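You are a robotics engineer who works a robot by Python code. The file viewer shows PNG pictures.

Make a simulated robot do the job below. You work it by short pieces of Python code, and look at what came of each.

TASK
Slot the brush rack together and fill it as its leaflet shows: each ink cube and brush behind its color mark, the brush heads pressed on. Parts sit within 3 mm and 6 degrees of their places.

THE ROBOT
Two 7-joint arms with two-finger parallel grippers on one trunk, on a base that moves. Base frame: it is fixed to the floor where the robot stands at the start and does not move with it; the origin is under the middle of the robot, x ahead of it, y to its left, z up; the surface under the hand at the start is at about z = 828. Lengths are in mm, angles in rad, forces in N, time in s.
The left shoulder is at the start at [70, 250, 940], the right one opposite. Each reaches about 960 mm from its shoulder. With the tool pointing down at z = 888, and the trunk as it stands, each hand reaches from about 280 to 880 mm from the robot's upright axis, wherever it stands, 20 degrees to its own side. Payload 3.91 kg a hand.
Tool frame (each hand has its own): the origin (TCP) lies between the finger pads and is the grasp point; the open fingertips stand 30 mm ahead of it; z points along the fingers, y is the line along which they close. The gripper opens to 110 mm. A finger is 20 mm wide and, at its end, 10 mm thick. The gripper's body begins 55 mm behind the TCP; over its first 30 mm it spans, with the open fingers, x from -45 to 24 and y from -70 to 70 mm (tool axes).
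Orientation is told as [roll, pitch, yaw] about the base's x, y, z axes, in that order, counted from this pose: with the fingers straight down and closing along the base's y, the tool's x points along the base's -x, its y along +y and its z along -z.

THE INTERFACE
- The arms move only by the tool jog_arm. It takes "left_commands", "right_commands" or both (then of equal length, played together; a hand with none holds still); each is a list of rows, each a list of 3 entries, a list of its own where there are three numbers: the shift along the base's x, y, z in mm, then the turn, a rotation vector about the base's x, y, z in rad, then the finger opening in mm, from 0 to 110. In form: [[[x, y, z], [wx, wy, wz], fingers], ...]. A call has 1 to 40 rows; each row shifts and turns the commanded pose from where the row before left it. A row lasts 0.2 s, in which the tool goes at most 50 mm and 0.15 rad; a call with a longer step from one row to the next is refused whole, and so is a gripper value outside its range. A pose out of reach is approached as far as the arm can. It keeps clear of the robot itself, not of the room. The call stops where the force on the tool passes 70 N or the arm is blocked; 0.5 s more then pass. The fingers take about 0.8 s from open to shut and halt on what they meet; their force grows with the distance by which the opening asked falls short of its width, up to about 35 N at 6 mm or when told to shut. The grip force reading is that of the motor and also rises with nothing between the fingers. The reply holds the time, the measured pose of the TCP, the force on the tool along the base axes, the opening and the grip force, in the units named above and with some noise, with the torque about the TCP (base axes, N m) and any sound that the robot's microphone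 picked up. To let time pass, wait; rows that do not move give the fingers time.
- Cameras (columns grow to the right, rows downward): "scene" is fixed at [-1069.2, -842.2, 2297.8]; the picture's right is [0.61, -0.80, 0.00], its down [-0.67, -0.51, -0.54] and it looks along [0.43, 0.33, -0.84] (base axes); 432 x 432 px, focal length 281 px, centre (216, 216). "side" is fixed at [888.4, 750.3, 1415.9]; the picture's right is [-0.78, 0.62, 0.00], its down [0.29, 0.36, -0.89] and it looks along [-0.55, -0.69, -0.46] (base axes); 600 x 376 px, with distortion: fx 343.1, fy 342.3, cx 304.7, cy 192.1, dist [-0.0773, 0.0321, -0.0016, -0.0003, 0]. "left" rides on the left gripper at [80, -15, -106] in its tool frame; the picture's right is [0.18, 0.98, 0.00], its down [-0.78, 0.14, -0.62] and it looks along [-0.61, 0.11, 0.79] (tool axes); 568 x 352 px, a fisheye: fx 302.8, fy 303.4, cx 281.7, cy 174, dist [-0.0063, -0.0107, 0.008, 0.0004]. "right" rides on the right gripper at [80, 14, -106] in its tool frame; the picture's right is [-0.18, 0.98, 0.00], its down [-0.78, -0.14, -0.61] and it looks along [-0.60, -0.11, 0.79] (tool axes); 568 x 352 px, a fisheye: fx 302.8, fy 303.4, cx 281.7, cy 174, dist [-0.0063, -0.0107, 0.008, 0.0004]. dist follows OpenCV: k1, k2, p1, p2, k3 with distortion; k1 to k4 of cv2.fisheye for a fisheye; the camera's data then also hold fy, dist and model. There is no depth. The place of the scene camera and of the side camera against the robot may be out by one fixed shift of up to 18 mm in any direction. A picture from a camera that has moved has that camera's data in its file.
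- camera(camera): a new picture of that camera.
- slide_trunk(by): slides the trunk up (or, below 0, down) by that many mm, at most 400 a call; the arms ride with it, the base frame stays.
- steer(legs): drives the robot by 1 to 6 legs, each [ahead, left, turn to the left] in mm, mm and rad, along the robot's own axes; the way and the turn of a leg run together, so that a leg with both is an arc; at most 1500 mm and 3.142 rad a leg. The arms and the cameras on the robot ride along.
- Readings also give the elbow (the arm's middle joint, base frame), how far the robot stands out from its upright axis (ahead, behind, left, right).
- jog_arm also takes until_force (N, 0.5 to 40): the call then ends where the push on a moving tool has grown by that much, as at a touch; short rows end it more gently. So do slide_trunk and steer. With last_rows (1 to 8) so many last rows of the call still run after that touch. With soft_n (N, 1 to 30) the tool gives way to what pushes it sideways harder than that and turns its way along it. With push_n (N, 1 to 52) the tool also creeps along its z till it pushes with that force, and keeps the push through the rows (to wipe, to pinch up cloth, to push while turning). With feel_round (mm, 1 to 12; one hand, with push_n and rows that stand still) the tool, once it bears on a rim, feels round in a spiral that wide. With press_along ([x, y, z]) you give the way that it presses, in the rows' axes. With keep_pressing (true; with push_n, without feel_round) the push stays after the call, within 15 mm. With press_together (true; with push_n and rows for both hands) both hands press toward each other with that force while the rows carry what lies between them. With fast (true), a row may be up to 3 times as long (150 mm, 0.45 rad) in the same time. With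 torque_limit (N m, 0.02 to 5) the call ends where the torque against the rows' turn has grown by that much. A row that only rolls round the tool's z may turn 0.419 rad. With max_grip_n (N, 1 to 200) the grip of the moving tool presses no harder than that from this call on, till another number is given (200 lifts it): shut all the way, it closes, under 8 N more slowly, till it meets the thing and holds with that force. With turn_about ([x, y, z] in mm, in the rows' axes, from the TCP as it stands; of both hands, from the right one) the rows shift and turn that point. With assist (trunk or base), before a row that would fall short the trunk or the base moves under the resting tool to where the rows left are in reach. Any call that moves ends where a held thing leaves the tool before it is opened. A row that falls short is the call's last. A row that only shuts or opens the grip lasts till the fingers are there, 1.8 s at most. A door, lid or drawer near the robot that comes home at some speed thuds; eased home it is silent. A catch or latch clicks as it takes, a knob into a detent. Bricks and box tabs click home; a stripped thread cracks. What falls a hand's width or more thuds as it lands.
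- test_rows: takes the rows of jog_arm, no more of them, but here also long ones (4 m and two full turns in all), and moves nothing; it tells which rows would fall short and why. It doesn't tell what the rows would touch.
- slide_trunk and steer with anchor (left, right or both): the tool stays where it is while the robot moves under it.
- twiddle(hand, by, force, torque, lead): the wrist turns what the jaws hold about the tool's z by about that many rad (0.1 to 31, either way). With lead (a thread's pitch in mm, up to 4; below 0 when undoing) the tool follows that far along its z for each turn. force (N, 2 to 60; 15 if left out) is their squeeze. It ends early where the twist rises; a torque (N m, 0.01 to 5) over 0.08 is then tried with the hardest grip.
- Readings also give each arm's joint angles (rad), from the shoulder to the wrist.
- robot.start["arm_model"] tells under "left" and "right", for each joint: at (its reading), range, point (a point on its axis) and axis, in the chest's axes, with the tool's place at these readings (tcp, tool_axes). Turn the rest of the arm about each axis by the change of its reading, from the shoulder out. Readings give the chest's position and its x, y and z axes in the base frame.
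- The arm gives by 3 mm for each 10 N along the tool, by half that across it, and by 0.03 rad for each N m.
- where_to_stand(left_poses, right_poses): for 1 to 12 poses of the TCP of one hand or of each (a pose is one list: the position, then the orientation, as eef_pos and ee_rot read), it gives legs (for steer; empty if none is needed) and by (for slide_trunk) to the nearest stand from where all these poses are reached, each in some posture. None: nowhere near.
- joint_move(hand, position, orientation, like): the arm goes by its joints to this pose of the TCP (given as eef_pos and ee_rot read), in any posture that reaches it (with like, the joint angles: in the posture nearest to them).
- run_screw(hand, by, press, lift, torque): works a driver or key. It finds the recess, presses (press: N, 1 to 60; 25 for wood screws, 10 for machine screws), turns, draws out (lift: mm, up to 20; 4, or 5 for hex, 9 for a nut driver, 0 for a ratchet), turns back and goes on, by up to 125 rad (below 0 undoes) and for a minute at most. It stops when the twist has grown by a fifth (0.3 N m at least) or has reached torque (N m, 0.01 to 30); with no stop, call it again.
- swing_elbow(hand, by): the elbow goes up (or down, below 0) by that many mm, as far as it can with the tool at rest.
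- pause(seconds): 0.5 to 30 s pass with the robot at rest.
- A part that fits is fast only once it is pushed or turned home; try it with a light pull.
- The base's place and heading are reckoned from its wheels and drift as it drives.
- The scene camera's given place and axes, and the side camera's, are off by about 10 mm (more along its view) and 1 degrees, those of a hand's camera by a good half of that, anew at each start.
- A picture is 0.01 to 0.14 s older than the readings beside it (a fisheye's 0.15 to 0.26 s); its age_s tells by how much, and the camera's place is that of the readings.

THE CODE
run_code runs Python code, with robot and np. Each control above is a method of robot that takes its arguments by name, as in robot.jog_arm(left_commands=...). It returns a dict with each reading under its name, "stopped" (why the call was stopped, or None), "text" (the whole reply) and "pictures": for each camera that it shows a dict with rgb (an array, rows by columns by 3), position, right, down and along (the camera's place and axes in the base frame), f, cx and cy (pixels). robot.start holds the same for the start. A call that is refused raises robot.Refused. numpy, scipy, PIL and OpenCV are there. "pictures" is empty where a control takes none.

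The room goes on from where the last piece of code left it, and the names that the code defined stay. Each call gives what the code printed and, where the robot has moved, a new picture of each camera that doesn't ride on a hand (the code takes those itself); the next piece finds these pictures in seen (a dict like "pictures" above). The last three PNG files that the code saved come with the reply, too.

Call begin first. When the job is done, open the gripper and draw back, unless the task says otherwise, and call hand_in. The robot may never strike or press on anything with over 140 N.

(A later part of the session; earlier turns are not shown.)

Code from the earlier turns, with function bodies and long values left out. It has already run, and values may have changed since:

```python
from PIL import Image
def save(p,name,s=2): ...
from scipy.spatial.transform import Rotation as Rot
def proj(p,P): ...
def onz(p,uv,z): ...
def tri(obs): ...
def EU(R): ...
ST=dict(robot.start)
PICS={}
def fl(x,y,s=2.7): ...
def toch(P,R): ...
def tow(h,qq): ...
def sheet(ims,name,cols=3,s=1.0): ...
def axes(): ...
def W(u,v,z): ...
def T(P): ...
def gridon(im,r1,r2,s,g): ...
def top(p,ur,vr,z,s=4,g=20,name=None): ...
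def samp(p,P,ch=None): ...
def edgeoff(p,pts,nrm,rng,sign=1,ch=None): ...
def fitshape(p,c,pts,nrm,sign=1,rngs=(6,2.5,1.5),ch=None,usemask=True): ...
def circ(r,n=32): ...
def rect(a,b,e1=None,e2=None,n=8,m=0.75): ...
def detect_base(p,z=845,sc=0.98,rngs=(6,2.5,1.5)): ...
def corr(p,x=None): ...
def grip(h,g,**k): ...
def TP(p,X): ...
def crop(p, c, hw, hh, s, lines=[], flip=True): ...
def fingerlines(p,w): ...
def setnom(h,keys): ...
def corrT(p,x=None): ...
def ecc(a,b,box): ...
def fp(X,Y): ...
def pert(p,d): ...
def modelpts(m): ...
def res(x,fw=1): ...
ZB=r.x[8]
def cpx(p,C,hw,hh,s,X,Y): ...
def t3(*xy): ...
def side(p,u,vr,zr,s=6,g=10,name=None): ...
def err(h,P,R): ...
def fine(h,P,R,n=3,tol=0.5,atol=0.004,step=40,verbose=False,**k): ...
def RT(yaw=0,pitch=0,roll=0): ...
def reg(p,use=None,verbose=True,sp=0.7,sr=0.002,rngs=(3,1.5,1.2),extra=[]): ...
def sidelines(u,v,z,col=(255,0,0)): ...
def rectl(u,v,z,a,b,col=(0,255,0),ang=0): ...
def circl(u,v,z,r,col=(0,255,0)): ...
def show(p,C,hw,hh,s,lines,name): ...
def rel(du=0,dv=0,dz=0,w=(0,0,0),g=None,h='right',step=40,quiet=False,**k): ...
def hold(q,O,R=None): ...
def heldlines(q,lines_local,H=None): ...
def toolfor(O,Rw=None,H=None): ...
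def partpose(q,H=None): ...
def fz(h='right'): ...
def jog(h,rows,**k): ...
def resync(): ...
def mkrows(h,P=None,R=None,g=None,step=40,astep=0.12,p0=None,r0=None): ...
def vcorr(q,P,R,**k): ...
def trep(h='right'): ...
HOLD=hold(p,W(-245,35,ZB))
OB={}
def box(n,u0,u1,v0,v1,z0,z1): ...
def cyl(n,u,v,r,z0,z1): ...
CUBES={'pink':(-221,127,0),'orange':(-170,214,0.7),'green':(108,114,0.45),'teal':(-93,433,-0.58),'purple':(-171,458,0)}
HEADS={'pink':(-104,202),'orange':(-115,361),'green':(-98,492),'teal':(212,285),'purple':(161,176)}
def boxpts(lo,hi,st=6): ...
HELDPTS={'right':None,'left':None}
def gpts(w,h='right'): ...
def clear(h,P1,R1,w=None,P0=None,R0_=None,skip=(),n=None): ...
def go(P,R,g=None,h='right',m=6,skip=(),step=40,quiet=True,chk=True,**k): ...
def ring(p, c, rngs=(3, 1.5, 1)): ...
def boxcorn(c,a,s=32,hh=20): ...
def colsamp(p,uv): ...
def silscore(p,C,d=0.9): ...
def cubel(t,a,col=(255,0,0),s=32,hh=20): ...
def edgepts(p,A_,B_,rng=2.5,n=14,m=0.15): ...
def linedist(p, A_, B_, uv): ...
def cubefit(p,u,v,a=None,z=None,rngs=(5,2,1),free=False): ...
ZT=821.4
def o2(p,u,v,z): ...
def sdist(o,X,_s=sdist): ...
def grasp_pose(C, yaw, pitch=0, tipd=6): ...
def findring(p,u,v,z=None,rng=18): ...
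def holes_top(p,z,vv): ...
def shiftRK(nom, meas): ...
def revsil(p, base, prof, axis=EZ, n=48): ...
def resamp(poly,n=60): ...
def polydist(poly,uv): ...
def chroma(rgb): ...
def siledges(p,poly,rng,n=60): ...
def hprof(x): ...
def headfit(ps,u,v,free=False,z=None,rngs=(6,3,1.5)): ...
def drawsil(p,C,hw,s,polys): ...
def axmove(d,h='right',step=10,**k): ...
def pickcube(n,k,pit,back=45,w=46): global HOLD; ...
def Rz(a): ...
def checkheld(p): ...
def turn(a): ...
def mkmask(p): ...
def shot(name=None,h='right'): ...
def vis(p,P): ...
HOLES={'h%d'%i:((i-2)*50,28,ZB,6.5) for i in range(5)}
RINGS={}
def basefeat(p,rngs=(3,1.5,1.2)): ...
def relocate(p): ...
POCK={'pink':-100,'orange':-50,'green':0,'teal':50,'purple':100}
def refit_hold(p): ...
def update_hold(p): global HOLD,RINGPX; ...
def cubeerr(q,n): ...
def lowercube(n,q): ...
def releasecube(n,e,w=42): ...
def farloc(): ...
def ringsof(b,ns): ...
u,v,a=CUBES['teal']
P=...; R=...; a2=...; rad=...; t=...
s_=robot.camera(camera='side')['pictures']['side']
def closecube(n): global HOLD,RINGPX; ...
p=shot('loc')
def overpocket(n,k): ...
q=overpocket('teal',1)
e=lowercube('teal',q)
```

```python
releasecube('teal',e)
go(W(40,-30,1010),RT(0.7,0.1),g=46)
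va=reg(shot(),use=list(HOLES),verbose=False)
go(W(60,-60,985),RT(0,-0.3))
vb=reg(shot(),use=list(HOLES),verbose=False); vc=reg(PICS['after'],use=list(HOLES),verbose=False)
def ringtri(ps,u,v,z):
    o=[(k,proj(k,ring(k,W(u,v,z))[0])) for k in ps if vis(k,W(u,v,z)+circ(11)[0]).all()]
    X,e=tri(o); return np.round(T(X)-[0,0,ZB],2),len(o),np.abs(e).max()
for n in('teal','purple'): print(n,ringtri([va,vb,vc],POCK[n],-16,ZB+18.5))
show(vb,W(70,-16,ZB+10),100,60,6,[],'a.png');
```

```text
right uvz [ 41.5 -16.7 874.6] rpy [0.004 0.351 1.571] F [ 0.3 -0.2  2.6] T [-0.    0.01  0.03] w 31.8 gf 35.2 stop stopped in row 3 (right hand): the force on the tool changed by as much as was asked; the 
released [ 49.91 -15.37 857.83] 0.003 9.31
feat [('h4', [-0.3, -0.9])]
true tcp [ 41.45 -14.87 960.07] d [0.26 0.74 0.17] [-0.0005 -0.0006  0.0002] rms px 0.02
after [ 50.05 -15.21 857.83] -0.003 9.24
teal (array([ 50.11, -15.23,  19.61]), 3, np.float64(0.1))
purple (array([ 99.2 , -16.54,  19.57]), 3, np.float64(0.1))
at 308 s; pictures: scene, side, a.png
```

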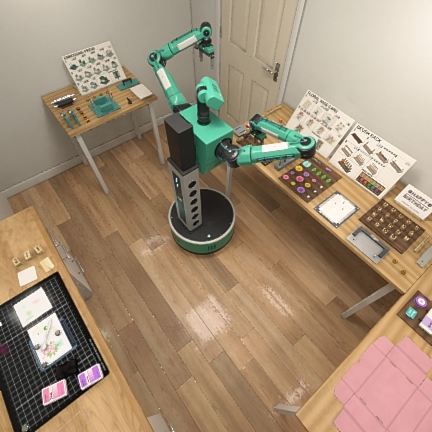

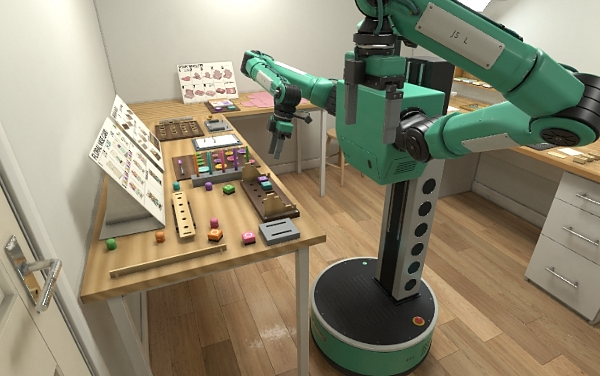

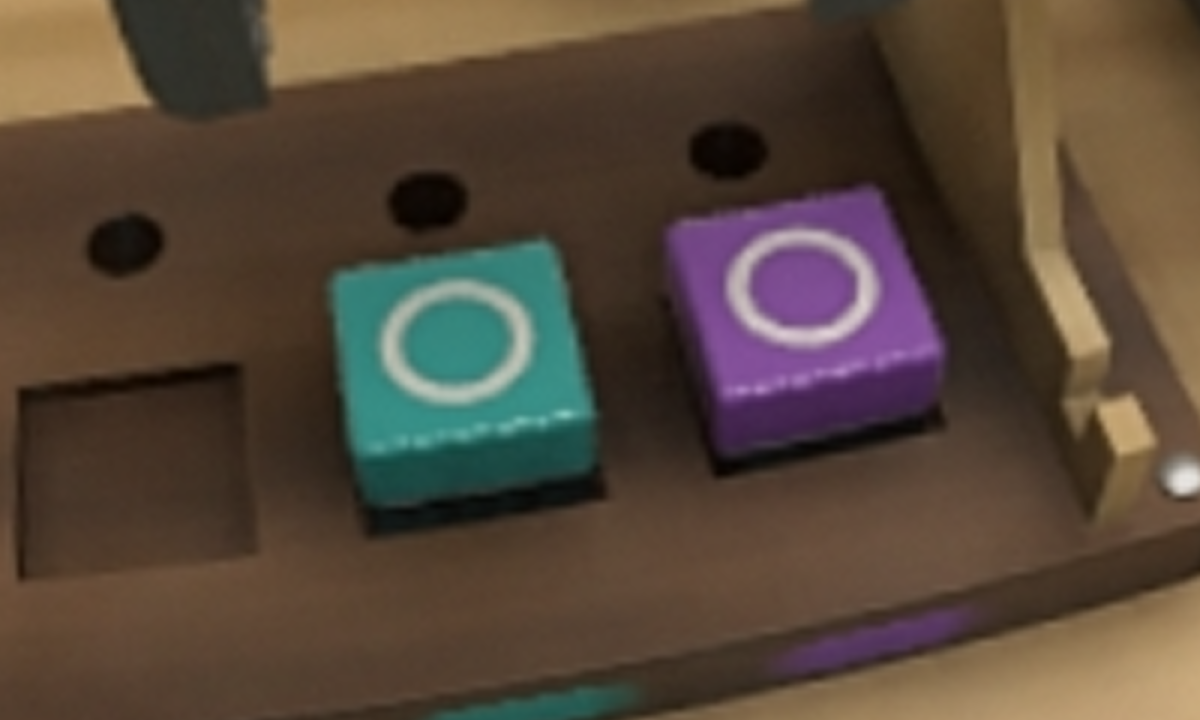

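```python
RINGS['r_teal']=(50.1,-15.23,ZB+19.6); RINGS['r_purple']=(99.25,-16.55,ZB+19.6)
def releasecube(n,e,w=42):
    rel(-e[0]*0.7,-e[1]*0.7,0,quiet=True)
    rel(dz=-5,step=1,until_force=7)
    rel(g=w,quiet=True); HELDPTS['right']=None
    p=reg(shot('rel'),verbose=False); t,a,rad,e=cubefit(p,POCK[n],-16,0,z=ZB+19.6); print('released',np.round(t,2),round(a,3),round(rad,2))
    rel(dz=85,step=25,quiet=True)
    box('cube_'+n,POCK[n]-17,POCK[n]+17,-33,1,ZB-4,ZB+20)
    q=reg(shot('after'),verbose=False); t,a,rad,e=cubefit(q,POCK[n],-16,0,z=ZB+19.6); print('after',np.round(t,2),round(a,3),round(rad,2))
    RINGS['r_'+n]=(t[0],t[1],ZB+19.6)
    show(q,W(POCK[n],-16,ZB),120,75,5,[rectl(POCK[n],-16,ZB,35,35)]+cubel(t,a,hh=22.5),'b.png')
CUBES['green']=(107.7,113.6,0.43)
go(W(100,100,990),RT(0.43,0),g=46)
pickcube('green',0,0)
closecube('green')
rel(dz=30,step=6,until_force=6); rel(dz=75,step=25,quiet=True); checkheld(shot())
q=overpocket('green',1)
```

```text
hover [107.8 112.1 843.8] 0.437 9.239470779478854 [32.07 23.53  0.22]
[('finger:table', 8.1), ('finger:head_purple', 30.3), ('body:sideR_hi', 43.5), ('body:sideR_tab', 52.6)]
right uvz [107.3 112.4 857.9] rpy [ 0.003 -0.004  0.433] F [ 0.8 -0.1 -0.5] T [-0.04 -0.02  0.  ] w 45.6 gf 0.0 stop None
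at grip [108.4 112.2 843.8] 9.141291865133097 in tool [ 0.7 -1.1 14.3]
right uvz [106.4 111.4 858.5] rpy [ 0.003 -0.003  0.433] F [-0.1 -0.3  0.2] T [0.05 0.   0.  ] w 31.7 gf 35.2 stop None
held [106.2 111.2 843.8] 0.431 tool yaw 0.433 9.15 in tool [ 0.29  0.25 14.7 ]
right uvz [106.9 111.9 887.7] rpy [ 0.003 -0.003  0.433] F [ 1.4 -0.3  0.6] T [-0.01  0.02 -0.02] w 31.7 gf 35.0 stop None
ring moved px [-0.02 -0.01] rad 9.15 w 31.7
slip [-0.368 -0.036  0.587 -0.002]
feat [('h3', [1.2, -2.4]), ('r_teal', [1.3, -2.1])]
true tcp [ -0.78 -13.64 883.86] d [-1.05  1.98  0.86] [-0.0004 -0.0006  0.0003] rms px 0.05
slip [-0.343 -0.036  0.583 -0.002]
cube top [-0.49  2.04  7.33]
tilt [-0.003  0.001 -0.002]
at 323 s; pictures: scene, side, a.png
```

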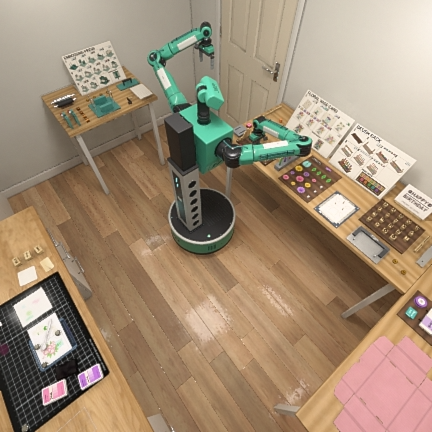

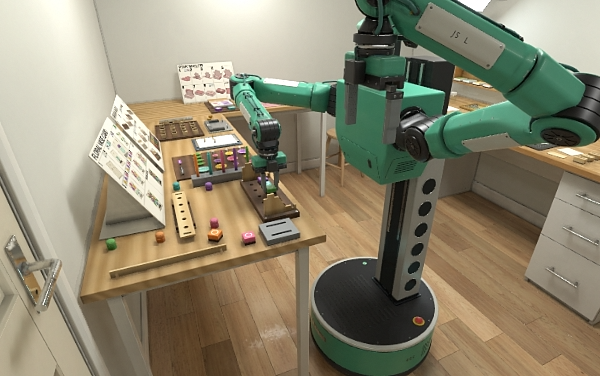

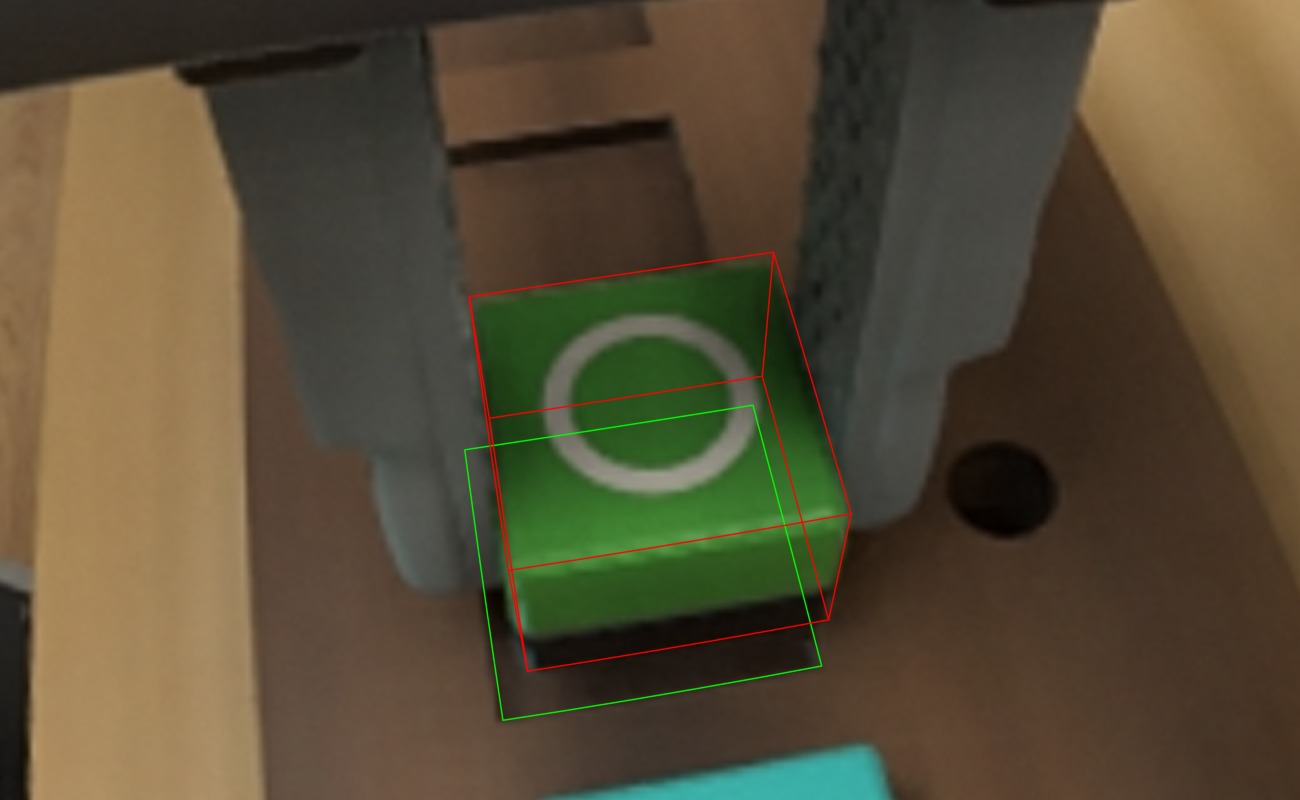

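```python
e=lowercube('green',q)
assert e[2]<-1.8
releasecube('green',e)
shiftRK([(0,0)],[(0.5,-1.4)])
rel(dz=30,quiet=True)
CUBES['orange']=(-170,214.3,-0.66)
go(W(-165,205,985),RT(-0.66,0),g=46)
pickcube('orange',0,0)
closecube('orange')
rel(dz=30,step=6,until_force=6); rel(dz=85,step=25,quiet=True); checkheld(shot())
q=overpocket('orange',1)
```

```text
err [-0.49  2.04  7.33]
right uvz [  0.7 -16.6 874.7] rpy [0.006 0.    1.569] F [ 1.  -0.3 -0.5] T [-0.07 -0.03 -0.01] w 31.7 gf 35.1 stop stopped in row 10 (right hand): the force on the tool changed by as much as was asked; the
feat [('h3', [1.2, -1.6]), ('r_teal', [1.2, -1.7])]
true tcp [ -0.45 -15.   874.72] d [-1.19  1.64 -0.08] [0.0003 0.0002 0.0006] rms px 0.05
ring moved px [ 0.06 -0.1 ] rad 9.15 w 31.7
at touch [-0.17  0.66 -1.8 ]
right uvz [ -1.  -17.3 874.1] rpy [ 0.003 -0.     1.567] F [-0.2 -0.1  0.4] T [-0.01 -0.02  0.02] w 31.7 gf 34.8 stop stopped in row 5 (right hand): the force on the tool changed by as much as was asked; the 
released [ -0.41 -16.13 858.93] -0.009 9.22
after [ -0.48 -16.04 858.93] -0.014 9.18
rack frame shift [ 0.5 -1.4] 0
hover [-170.4  214.9  843.8] -0.655 9.18495967276504 [32.2  23.27  0.23]
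[('finger:table', 8.1), ('finger:head_pink', 15.8), ('finger:rail', 22.3), ('finger:topbar', 41.3)]
right uvz [-169.7  212.7  860.3] rpy [-0.002 -0.001 -0.657] F [-0.1 -0.7  0.5] T [-0.03 -0.01  0.03] w 46.0 gf 0.0 stop None
at grip [-170.5  213.4  843.8] 9.168660831850675 in tool [-0.   0.9 16.3]
right uvz [-170.2  212.5  860.1] rpy [-0.002 -0.001 -0.657] F [-0.1 -0.1 -0.2] T [ 0.01 -0.05  0.  ] w 31.8 gf 34.8 stop None
held [-170.4  212.5  843.8] -0.654 tool yaw -0.657 9.17 in tool [ 0.21  0.26 16.3 ]
right uvz [-168.9  214.2  890.1] rpy [-0.003 -0.001 -0.657] F [ 0.2  0.5 -0.2] T [0.01 0.02 0.03] w 31.8 gf 35.4 stop None
ring moved px [ 0.04 -4.12] rad 8.89 w 31.8
slip [-0.312 -0.019  4.171 -0.   ]
feat [('h1', [-0.9, 0.3]), ('h2', [-0.8, 0.2]), ('r_green', [-0.8, 0.4])]
true tcp [-49.86 -17.25 890.68] d [ 0.82 -0.33  0.08] [-0.0007 -0.0004 -0.0003] rms px 0.08
slip [ 0.04  -0.007 -0.056 -0.001]
cube top [ 0.05 -1.46  8.38]
tilt [-0.002  0.    -0.006]
at 352 s; pictures: scene, side, b.png, a.png
```

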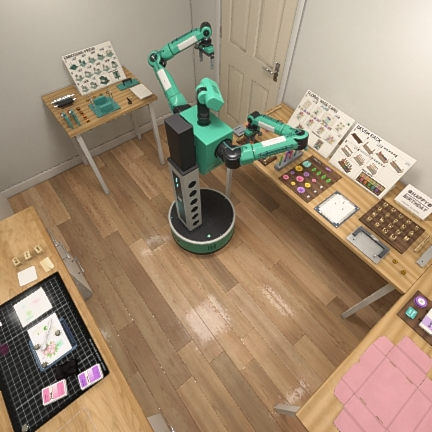

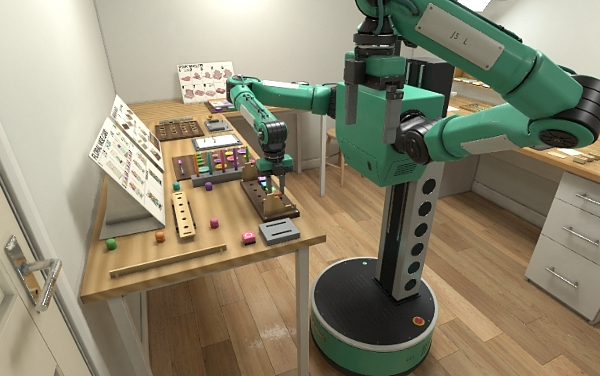

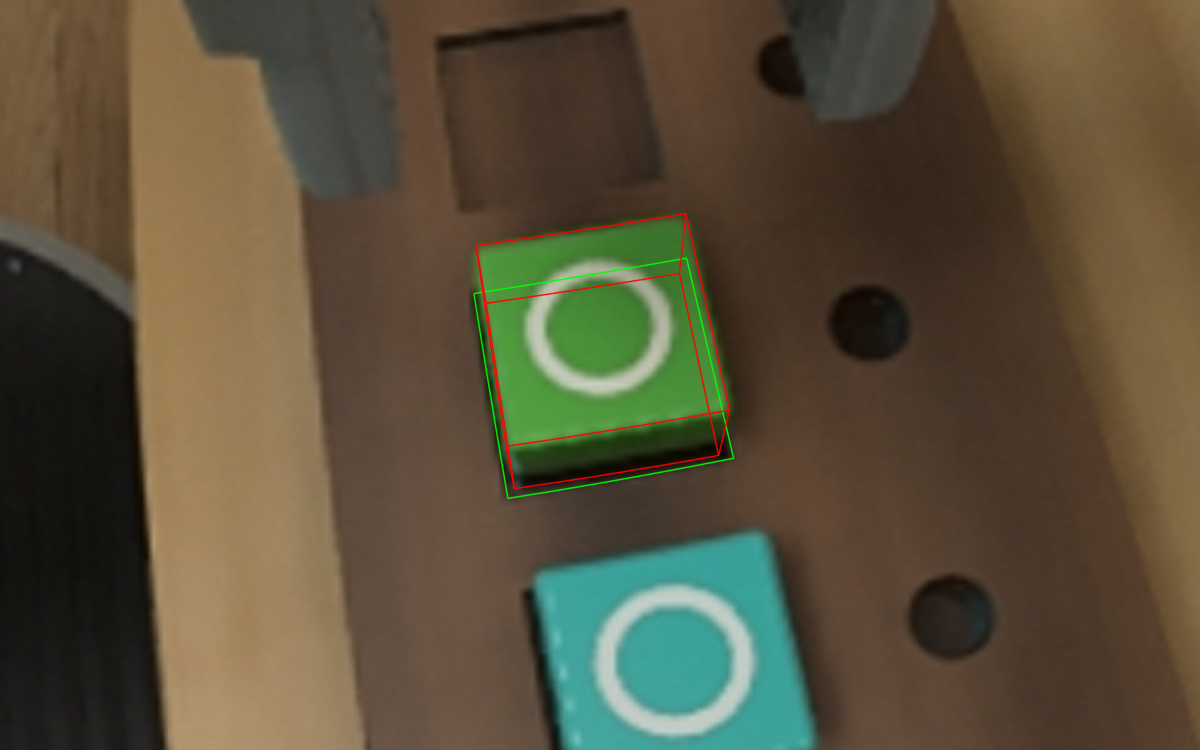

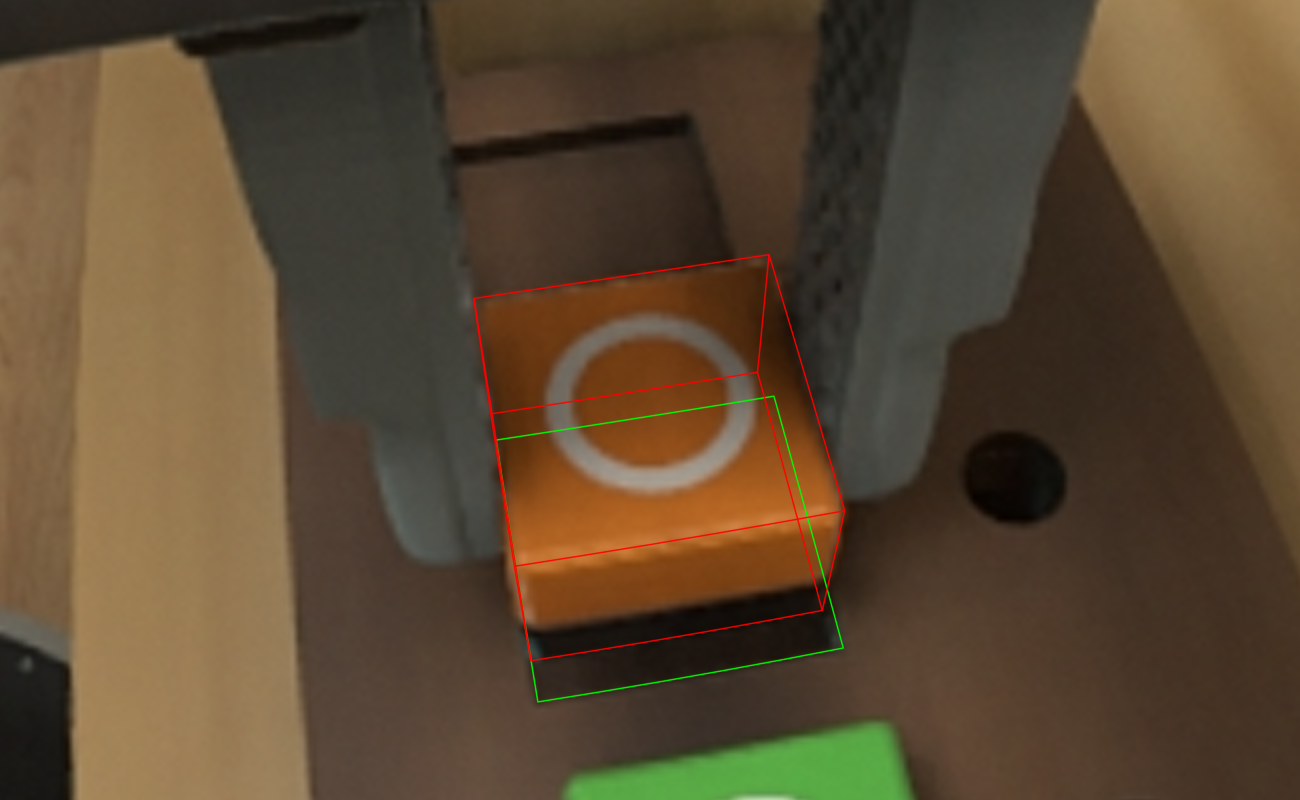

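```python
e=lowercube('orange',q)
assert e[2]<-1.7
releasecube('orange',e)
rel(dz=30,quiet=True)
CUBES['pink']=(-221.5,127.8,0.02)
for k in(0,1,-1):
    P,R=grasp_pose(W(*CUBES['pink'][:2],835.5),0.02+k*np.pi/2,0); print(k,clear('right',P,R,46,P+[0,0,100],R,skip=('cube_pink','table')))
go(W(-215,125,985),RT(0.02,0),g=46)
pickcube('pink',0,0)
closecube('pink')
rel(dz=30,step=6,until_force=6); rel(dz=90,step=20,quiet=True); checkheld(shot())
q=overpocket('pink',1)
```

```text
err [ 0.05 -1.46  8.38]
right uvz [-49.7 -14.9 883.9] rpy [-0.001 -0.     1.565] F [ 0.6 -0.3  0.1] T [-0.02  0.04  0.02] w 31.8 gf 34.5 stop stopped in row 8 (right hand): the force on the tool changed by as much as was asked; the 
feat [('h2', [-0.1, 0.1]), ('r_green', [-0.2, -0.1])]
true tcp [-49.56 -14.8  883.52] d [ 0.1   0.11 -0.38] [0.0003 0.0002 0.0004] rms px 0.04
ring moved px [-0.04  0.01] rad 9.21 w 31.8
at touch [0.34 0.98 1.22]
Traceback (most recent call last):
  File "code67", line 3, in <module>
    assert e[2]<-1.7
           ^^^^^^^^^
AssertionError
at 355 s; pictures: scene, side
```

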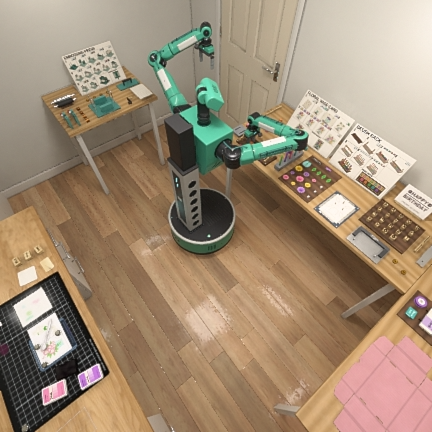

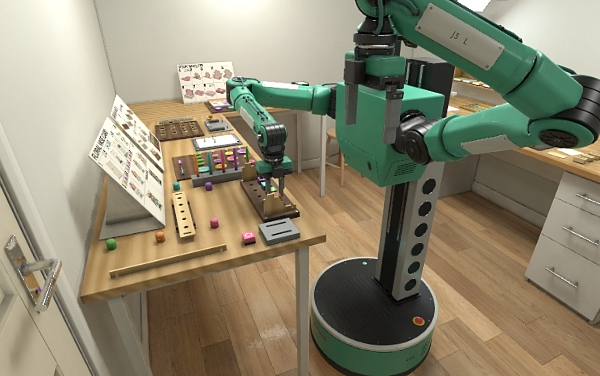

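```python
q=reg(shot(),verbose=False); show(q,q['tcp']+q['R']@HOLD[0],100,70,6,[rectl(-50,-16,ZB,35,35)],'b.png')
rel(-0.3,-1.2,1.5)
q=reg(shot()); e=cubeerr(q,'orange'); print(e)
rel(-e[0]*0.5,-e[1]*0.5,0,quiet=True); rel(dz=-10,step=1,until_force=4)
q=reg(shot('down')); checkheld(q); e=cubeerr(q,'orange'); print('at touch',np.round(e,2))
show(q,q['tcp']+q['R']@HOLD[0],100,70,6,[rectl(-50,-16,ZB,35,35)],'a.png');
```

```text
right uvz [-51.3 -16.  884.5] rpy [-0.001 -0.     1.565] F [0.5 0.1 0.3] T [-0.   -0.02 -0.02] w 31.8 gf 34.9 stop None
feat [('h2', [-1.0, -1.0]), ('r_green', [-1.0, -0.9])]
true tcp [-50.26 -15.27 884.67] d [1.04 0.89 0.17] [-0.0004 -0.0003  0.0002] rms px 0.02
[-0.35196424  0.52356742  2.37075967]
right uvz [-50.9 -15.6 877.8] rpy [-0.001 -0.     1.565] F [-0.7 -0.4 -0.4] T [-0.03  0.03  0.01] w 31.8 gf 35.1 stop stopped in row 8 (right hand): the force on the tool changed by as much as was asked; the 
feat [('h2', [-0.8, -0.7]), ('r_green', [-0.7, -0.1])]
true tcp [-50.02 -15.66 879.18] d [0.99 0.01 1.28] [-0.001  -0.0009 -0.0003] rms px 0.12
ring moved px [0.   0.01] rad 9.2 w 31.8
at touch [-0.1   0.15 -3.12]
at 359 s; pictures: scene, side, b.png, a.png
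```

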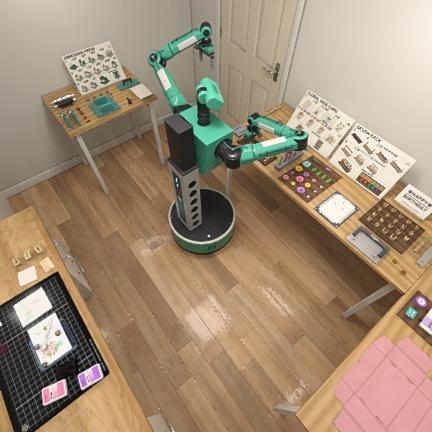

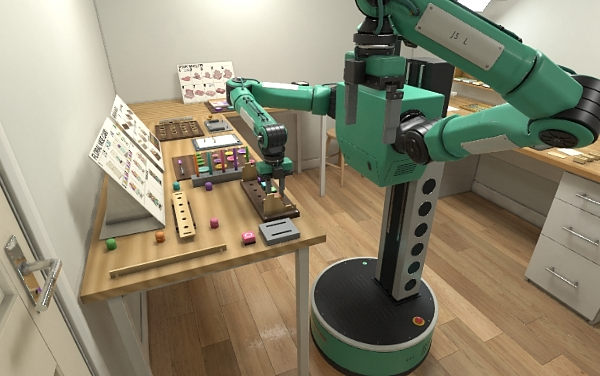

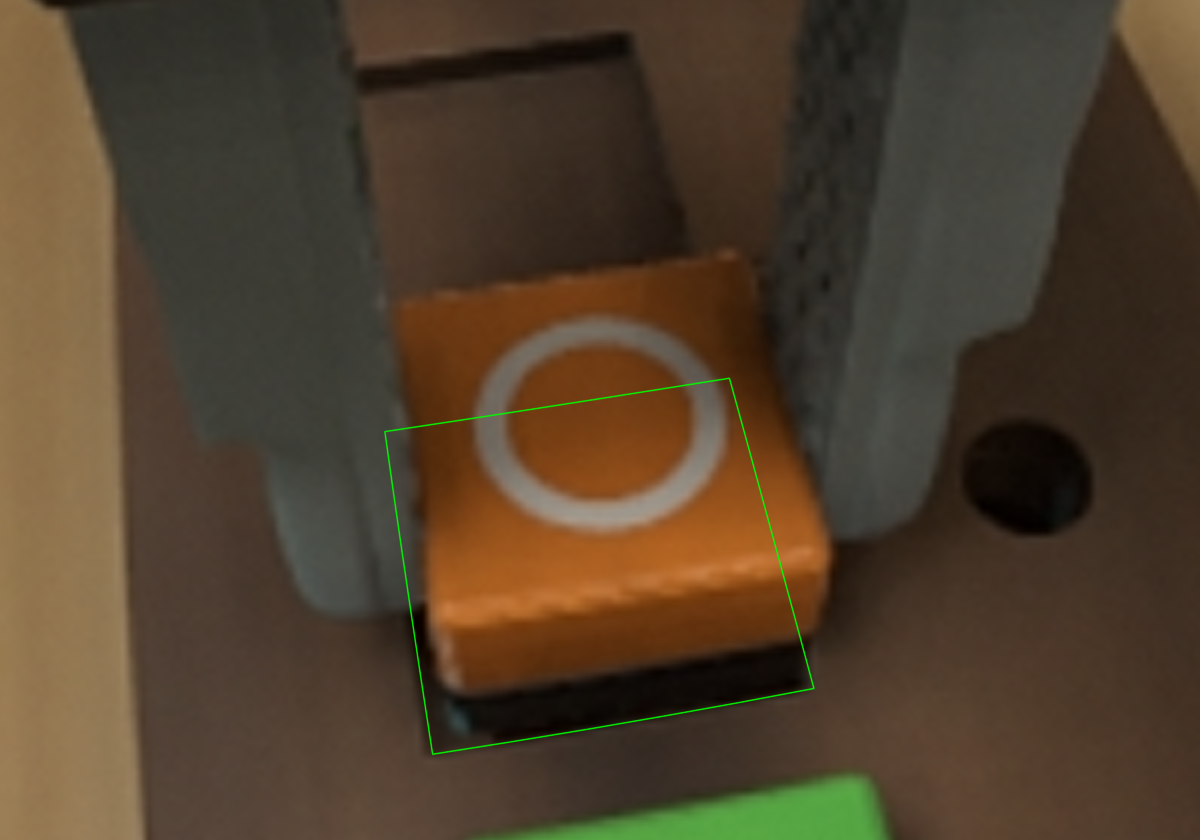

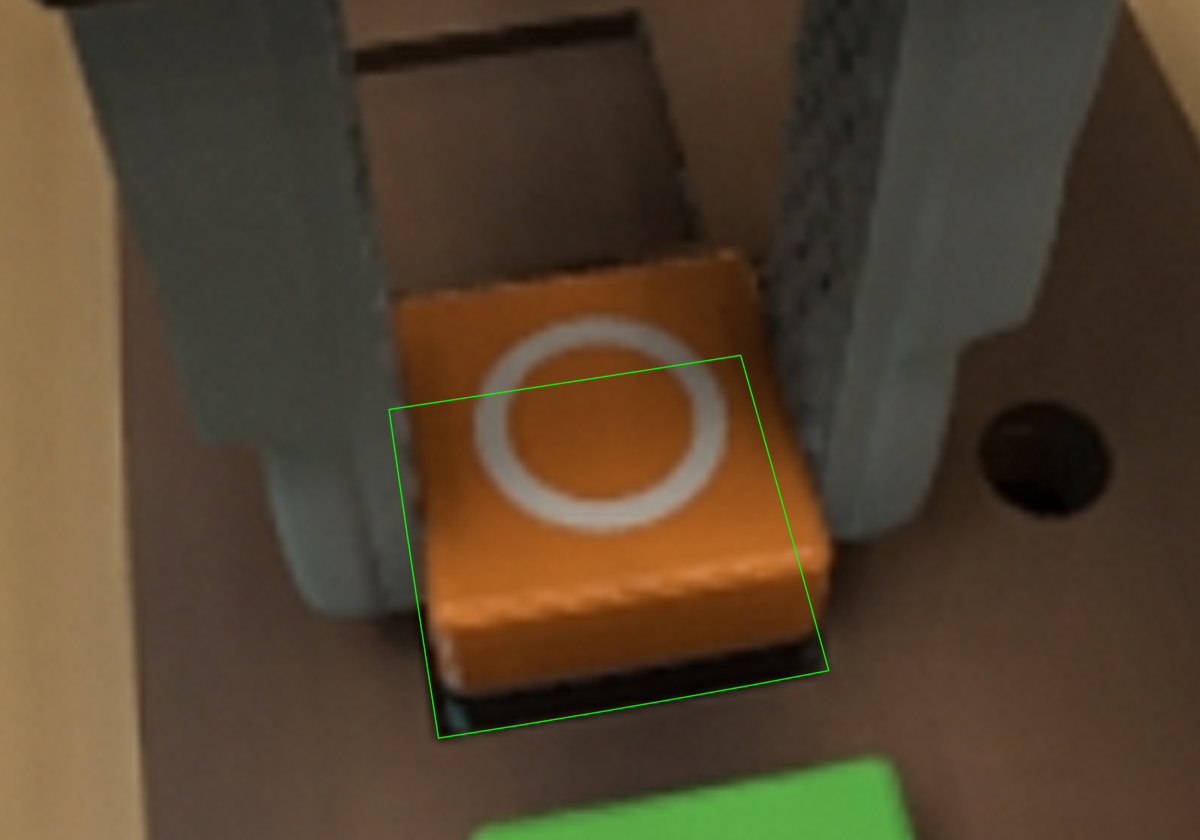

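```python
releasecube('orange',e)
rel(dz=30,quiet=True)
CUBES['pink']=(-221.5,127.8,0.02)
for k in(0,1,-1):
    P,R=grasp_pose(W(*CUBES['pink'][:2],835.5),0.02+k*np.pi/2,0); print(k,clear('right',P,R,46,P+[0,0,100],R,skip=('cube_pink','table')))
go(W(-215,125,985),RT(0.02,0),g=46)
pickcube('pink',0,0)
closecube('pink')
rel(dz=30,step=6,until_force=6); rel(dz=90,step=20,quiet=True); checkheld(shot())
q=overpocket('pink',1)
```

```text
right uvz [-50.5 -15.5 877.7] rpy [-0.001  0.002  1.565] F [ 0.3  0.4 -0.2] T [ 0.    0.   -0.04] w 31.8 gf 34.9 stop stopped in row 5 (right hand): the force on the tool changed by as much as was asked; the 
released [-49.63 -16.02 858.93] -0.011 9.24
after [-49.56 -15.92 858.93] -0.002 9.2
0 [('body:sideL_hi', 56.8), ('body:leaf', 224.7), ('finger:leaf', 234.1), ('cam:leaf', 320.4)]
1 [('finger:sstand', 8.6), ('body:leaf', 234.0), ('finger:leaf', 234.9), ('cam:leaf', 253.3)]
-1 [('finger:sstand', 8.6), ('body:leaf', 220.5), ('finger:leaf', 234.9), ('cam:leaf', 298.4)]
hover [-222.2  127.   843.8] -0.008 9.175134068940293 [32.2  22.83  0.22]
[('finger:table', 8.1), ('body:sideL_hi', 55.4), ('body:leaf', 226.1), ('finger:leaf', 235.3)]
right uvz [-222.5  128.5  860.4] rpy [ 0.001 -0.001  0.014] F [-0.1 -0.  -0.1] T [-0.01 -0.01  0.04] w 45.7 gf 0.1 stop None
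at grip [-222.2  128.6  843.8] 9.14879113802239 in tool [ 0.1 -0.1 16.4]
right uvz [-222.2  127.5  861.5] rpy [0.001 0.001 0.014] F [-0.7 -0.1 -0.3] T [ 0.01 -0.02  0.02] w 31.8 gf 34.6 stop None
held [-222.4  127.9  843.8] 0.011 tool yaw 0.014 9.24 in tool [-0.52  0.15 17.7 ]
right uvz [-223.4  126.4  890.5] rpy [0.001 0.001 0.014] F [-0.6 -1.2  0. ] T [ 0.02 -0.    0.01] w 31.8 gf 35.0 stop None
ring moved px [-0.    0.02] rad 9.24 w 31.8
slip [ 0.402  0.054 -0.542 -0.002]
feat [('h0', [0.2, -0.6]), ('h1', [0.3, -0.8]), ('r_orange', [0.1, -0.7])]
true tcp [-99.56 -16.42 887.49] d [-0.12  0.6   0.09] [-0.0001 -0.0005  0.0014] rms px 0.08
slip [ 0.341  0.033 -0.424 -0.001]
cube top [-0.05 -0.6   7.96]
tilt [ 0.     0.001 -0.002]
at 382 s; pictures: scene, side, b.png, a.png
```

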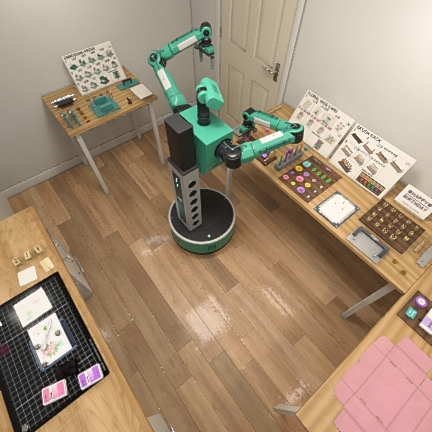

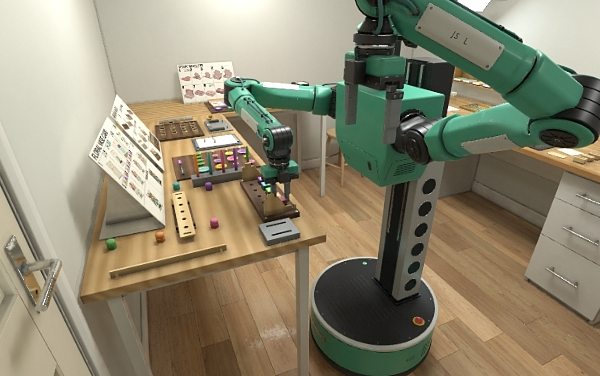

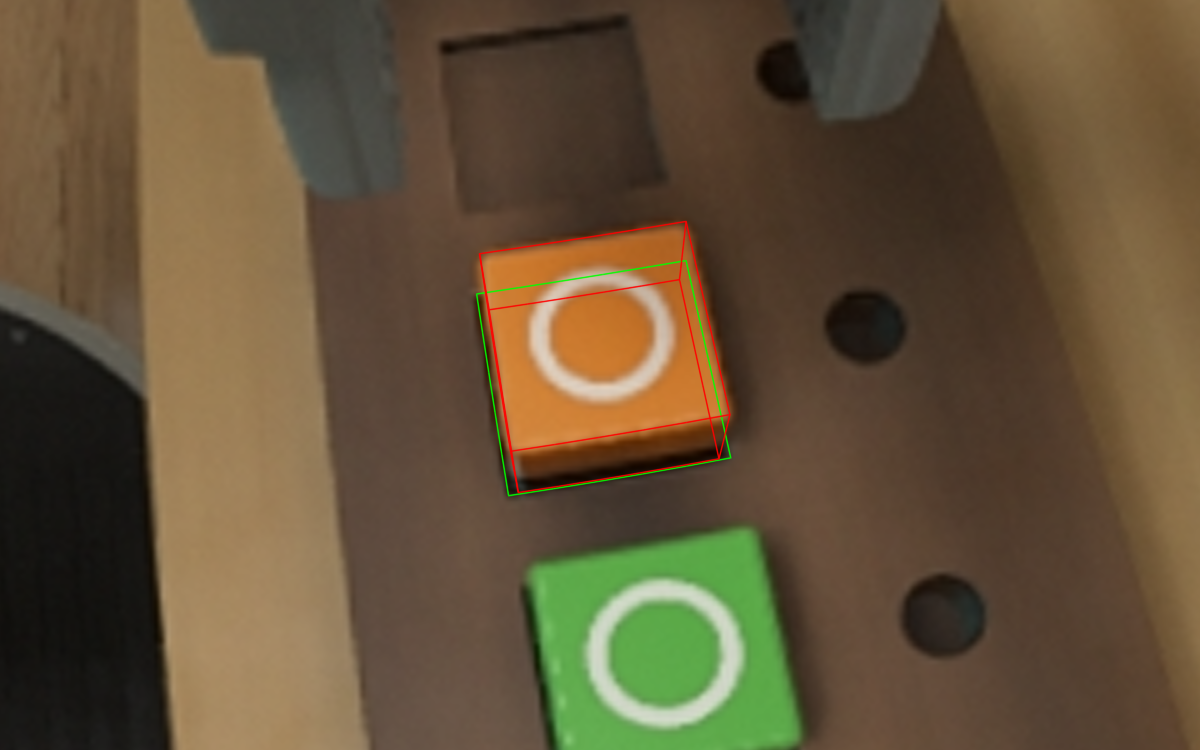

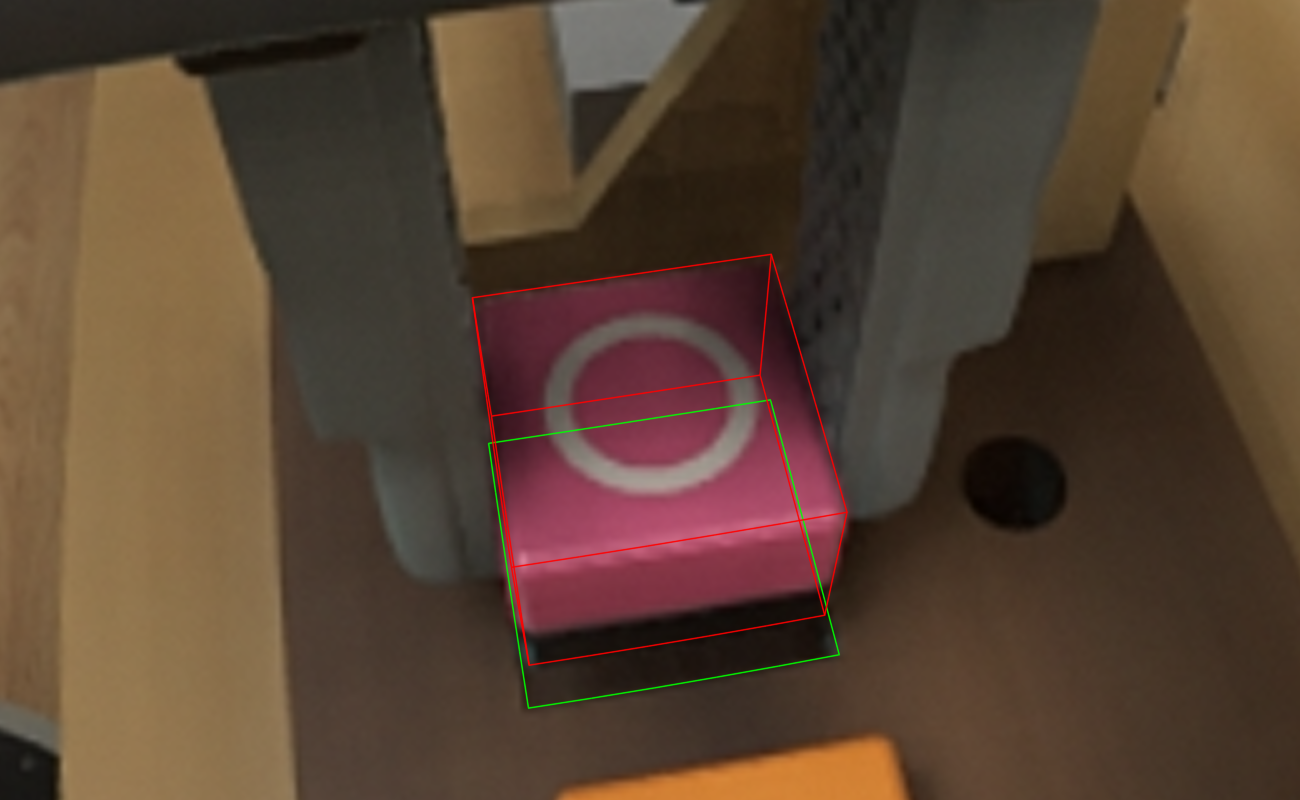

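```python
rel(dz=-4.5,quiet=True); q=reg(shot(),verbose=False); e=cubeerr(q,'pink'); print(e)
rel(-e[0]*0.6,-e[1]*0.6,0,quiet=True); rel(dz=-11,step=1,until_force=4)
q=reg(shot('down')); checkheld(q); e=cubeerr(q,'pink'); print('at touch',np.round(e,2))
assert e[2]<-1.7
releasecube('pink',e)
vs=[]
for P,R in((W(-20,10,1000),RT(0.5,0.2)),(W(0,20,1010),RT(0,0.35)),(W(0,-75,985),RT(0,-0.3))):
    go(P,R,g=110); vs.append(reg(shot(),use=list(HOLES),verbose=False))
for n in POCK:
    x=ringtri(vs,POCK[n],-16,ZB+19.6); print(n,x,[round(cubefit(k,POCK[n],-16,0,z=ZB+19.6)[1],3) for k in vs[1:]]); RINGS['r_'+n]=(x[0][0],x[0][1],ZB+x[0][2])
show(vs[2],W(0,-16,ZB+10),200,80,4,[],'a.png');
```

```text
[ 0.40784705 -0.7252512   3.28427287]
right uvz [-100.6  -16.2  875.4] rpy [0.002 0.001 1.568] F [-0.6  0.6  0.3] T [-0.01  0.01 -0.01] w 31.8 gf 35.1 stop stopped in row 11 (right hand): the force on the tool changed by as much as was asked; the
feat [('h1', [-0.2, -1.4]), ('r_orange', [-0.3, -1.1])]
true tcp [-100.21  -15.18  875.94] d [0.37 1.01 0.54] [-0.0002 -0.0008  0.001 ] rms px 0.07
ring moved px [-0.07 -0.09] rad 9.23 w 31.8
at touch [-0.71  0.65 -3.59]
right uvz [-99.6 -15.6 876.5] rpy [0.002 0.001 1.568] F [-0.8  0.9  0.2] T [0.03 0.02 0.05] w 31.8 gf 34.8 stop stopped in row 4 (right hand): the force on the tool changed by as much as was asked; the 
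released [-99.24 -15.49 858.93] -0.008 9.22
after [-99.15 -15.42 858.93] -0.008 9.17
pink (array([-99.39, -15.44,  19.34]), 2, np.float64(0.1)) [np.float64(-0.009), np.float64(-0.002)]
orange (array([-49.76, -15.83,  19.37]), 3, np.float64(0.1)) [np.float64(-0.008), np.float64(-0.001)]
green (array([ -0.63, -15.9 ,  19.29]), 3, np.float64(0.1)) [np.float64(0.004), np.float64(-0.006)]
teal (array([ 50.07, -14.97,  19.19]), 3, np.float64(0.1)) [np.float64(0.0), np.float64(-0.022)]
purple (array([ 99.27, -16.29,  19.19]), 3, np.float64(0.1)) [np.float64(-0.0), np.float64(0.001)]
at 398 s; pictures: scene, side, b.png, a.png
```

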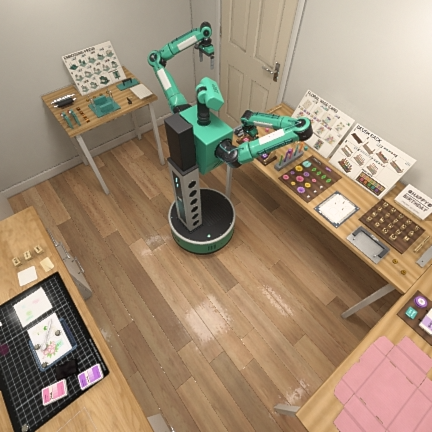

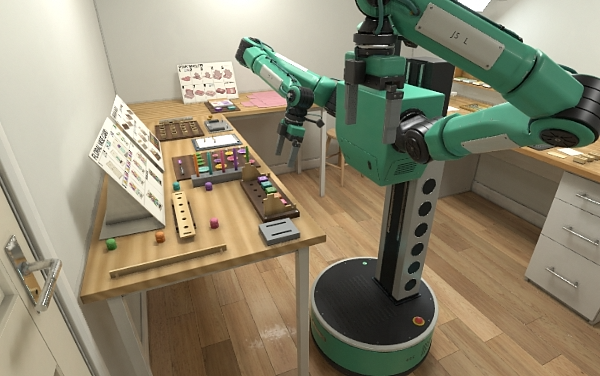

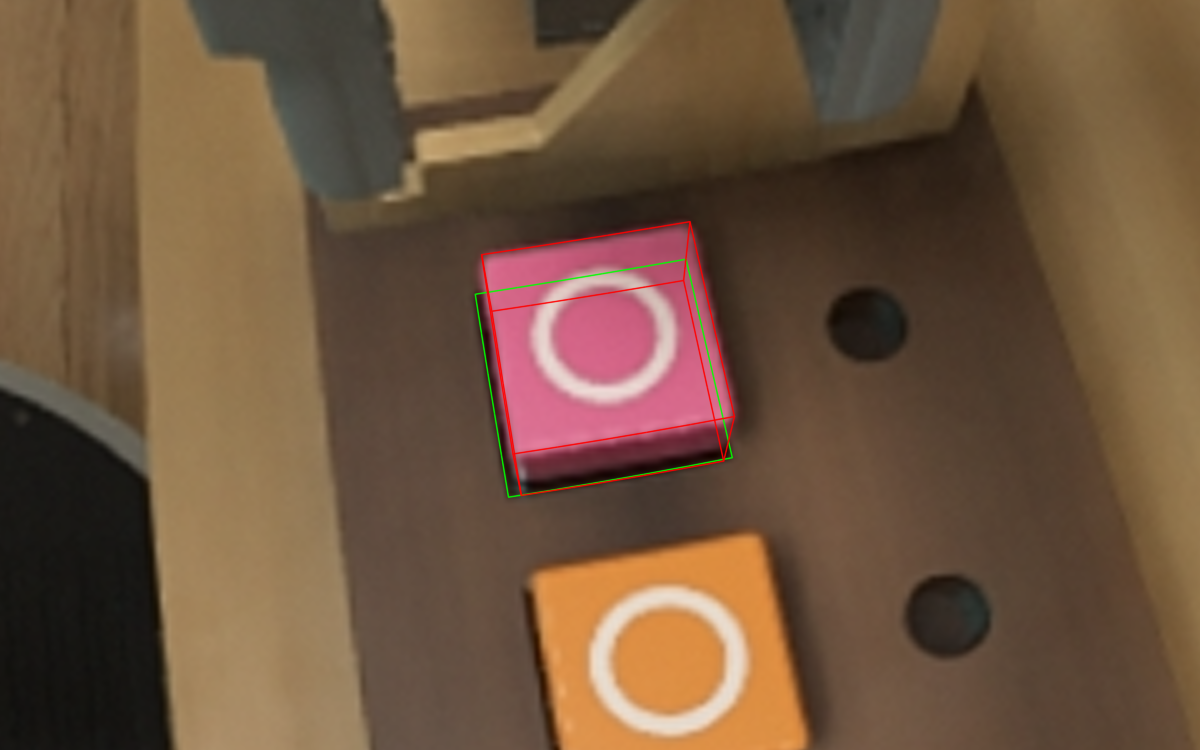

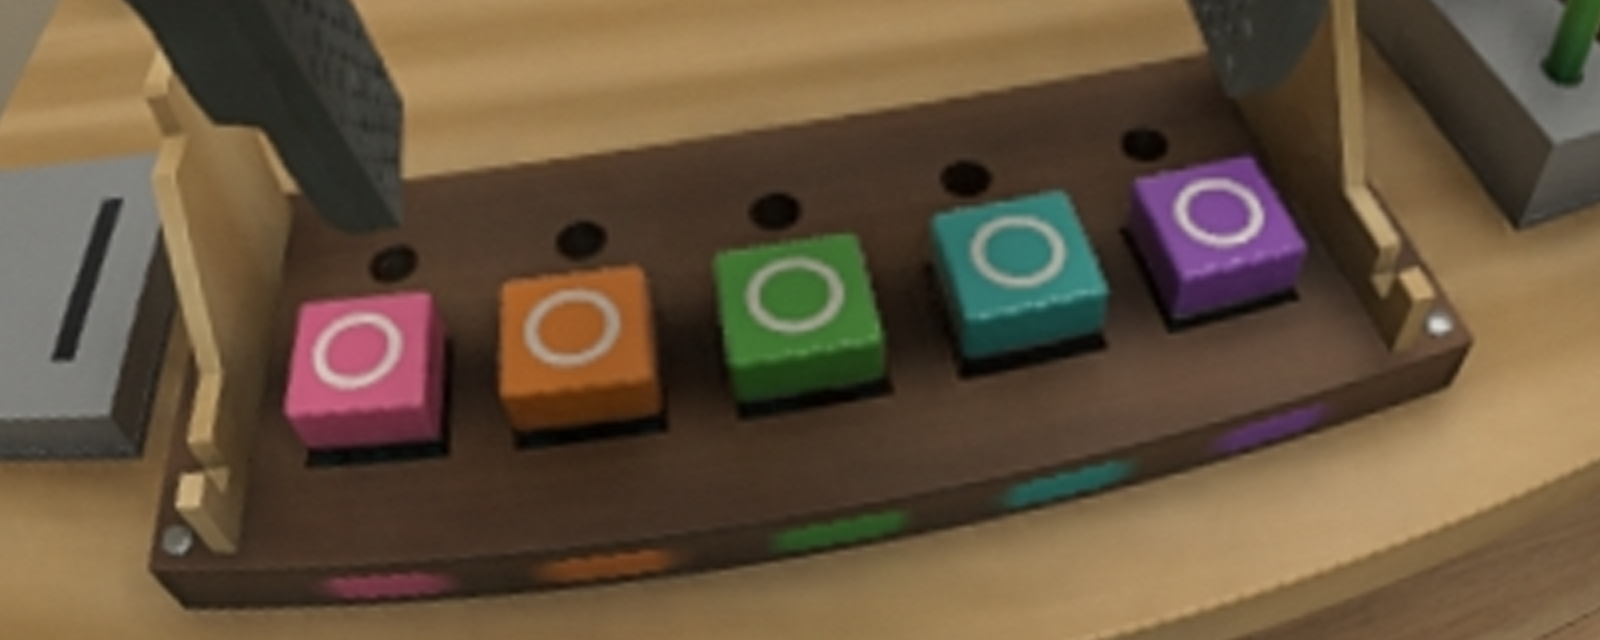

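```python
go(W(0,0,1020),RT(0,0))
go(W(-30,190,1040),RT(0,0.1))
b0=shot('pre_turn'); h0=holes_top(b0,841.5,287); print(h0)
turn(0.7)
b1=shot('post_turn'); h1=holes_top(b1,841.5,287); print(h1)
ok=[i for i in range(5) if h0[i] and h1[i]]
shiftRK([np.mean([h0[i] for i in ok],0)],[np.mean([h1[i] for i in ok],0)])
go(W(-150,230,960),RT(np.pi/2,-0.35)); r1=shot('r1')
go(W(-200,420,960),RT(np.pi/2,-0.1)); r2=shot('r2')
go(W(-233,344,1060),RT(np.pi/2,0.25)); r3=shot('r3')
sheet([k['rgb'][::-1,::-1] for k in(r1,r2,r3)],'a.png',2,1.5)
```

```text
[[-100.8, 288.0], [-51.5, 287.9], [-2.0, 288.0], [47.4, 287.8], None]
[-56.7, 34.2, 0.444] None
right uvz [ -25.5  189.  1040.9] rpy [ 0.003  0.097 -0.002] F [-0.5  0.4 -0.5] T [-0.03  0.02 -0.03] w 110.0 gf 0.0 stop None
[[-101.9, 288.6], [-52.1, 288.9], [-2.4, 288.7], [47.3, 289.3], [97.1, 289.6]]
rack frame shift [-0.55  0.95] 0
at 416 s; pictures: scene, side, a.png
```

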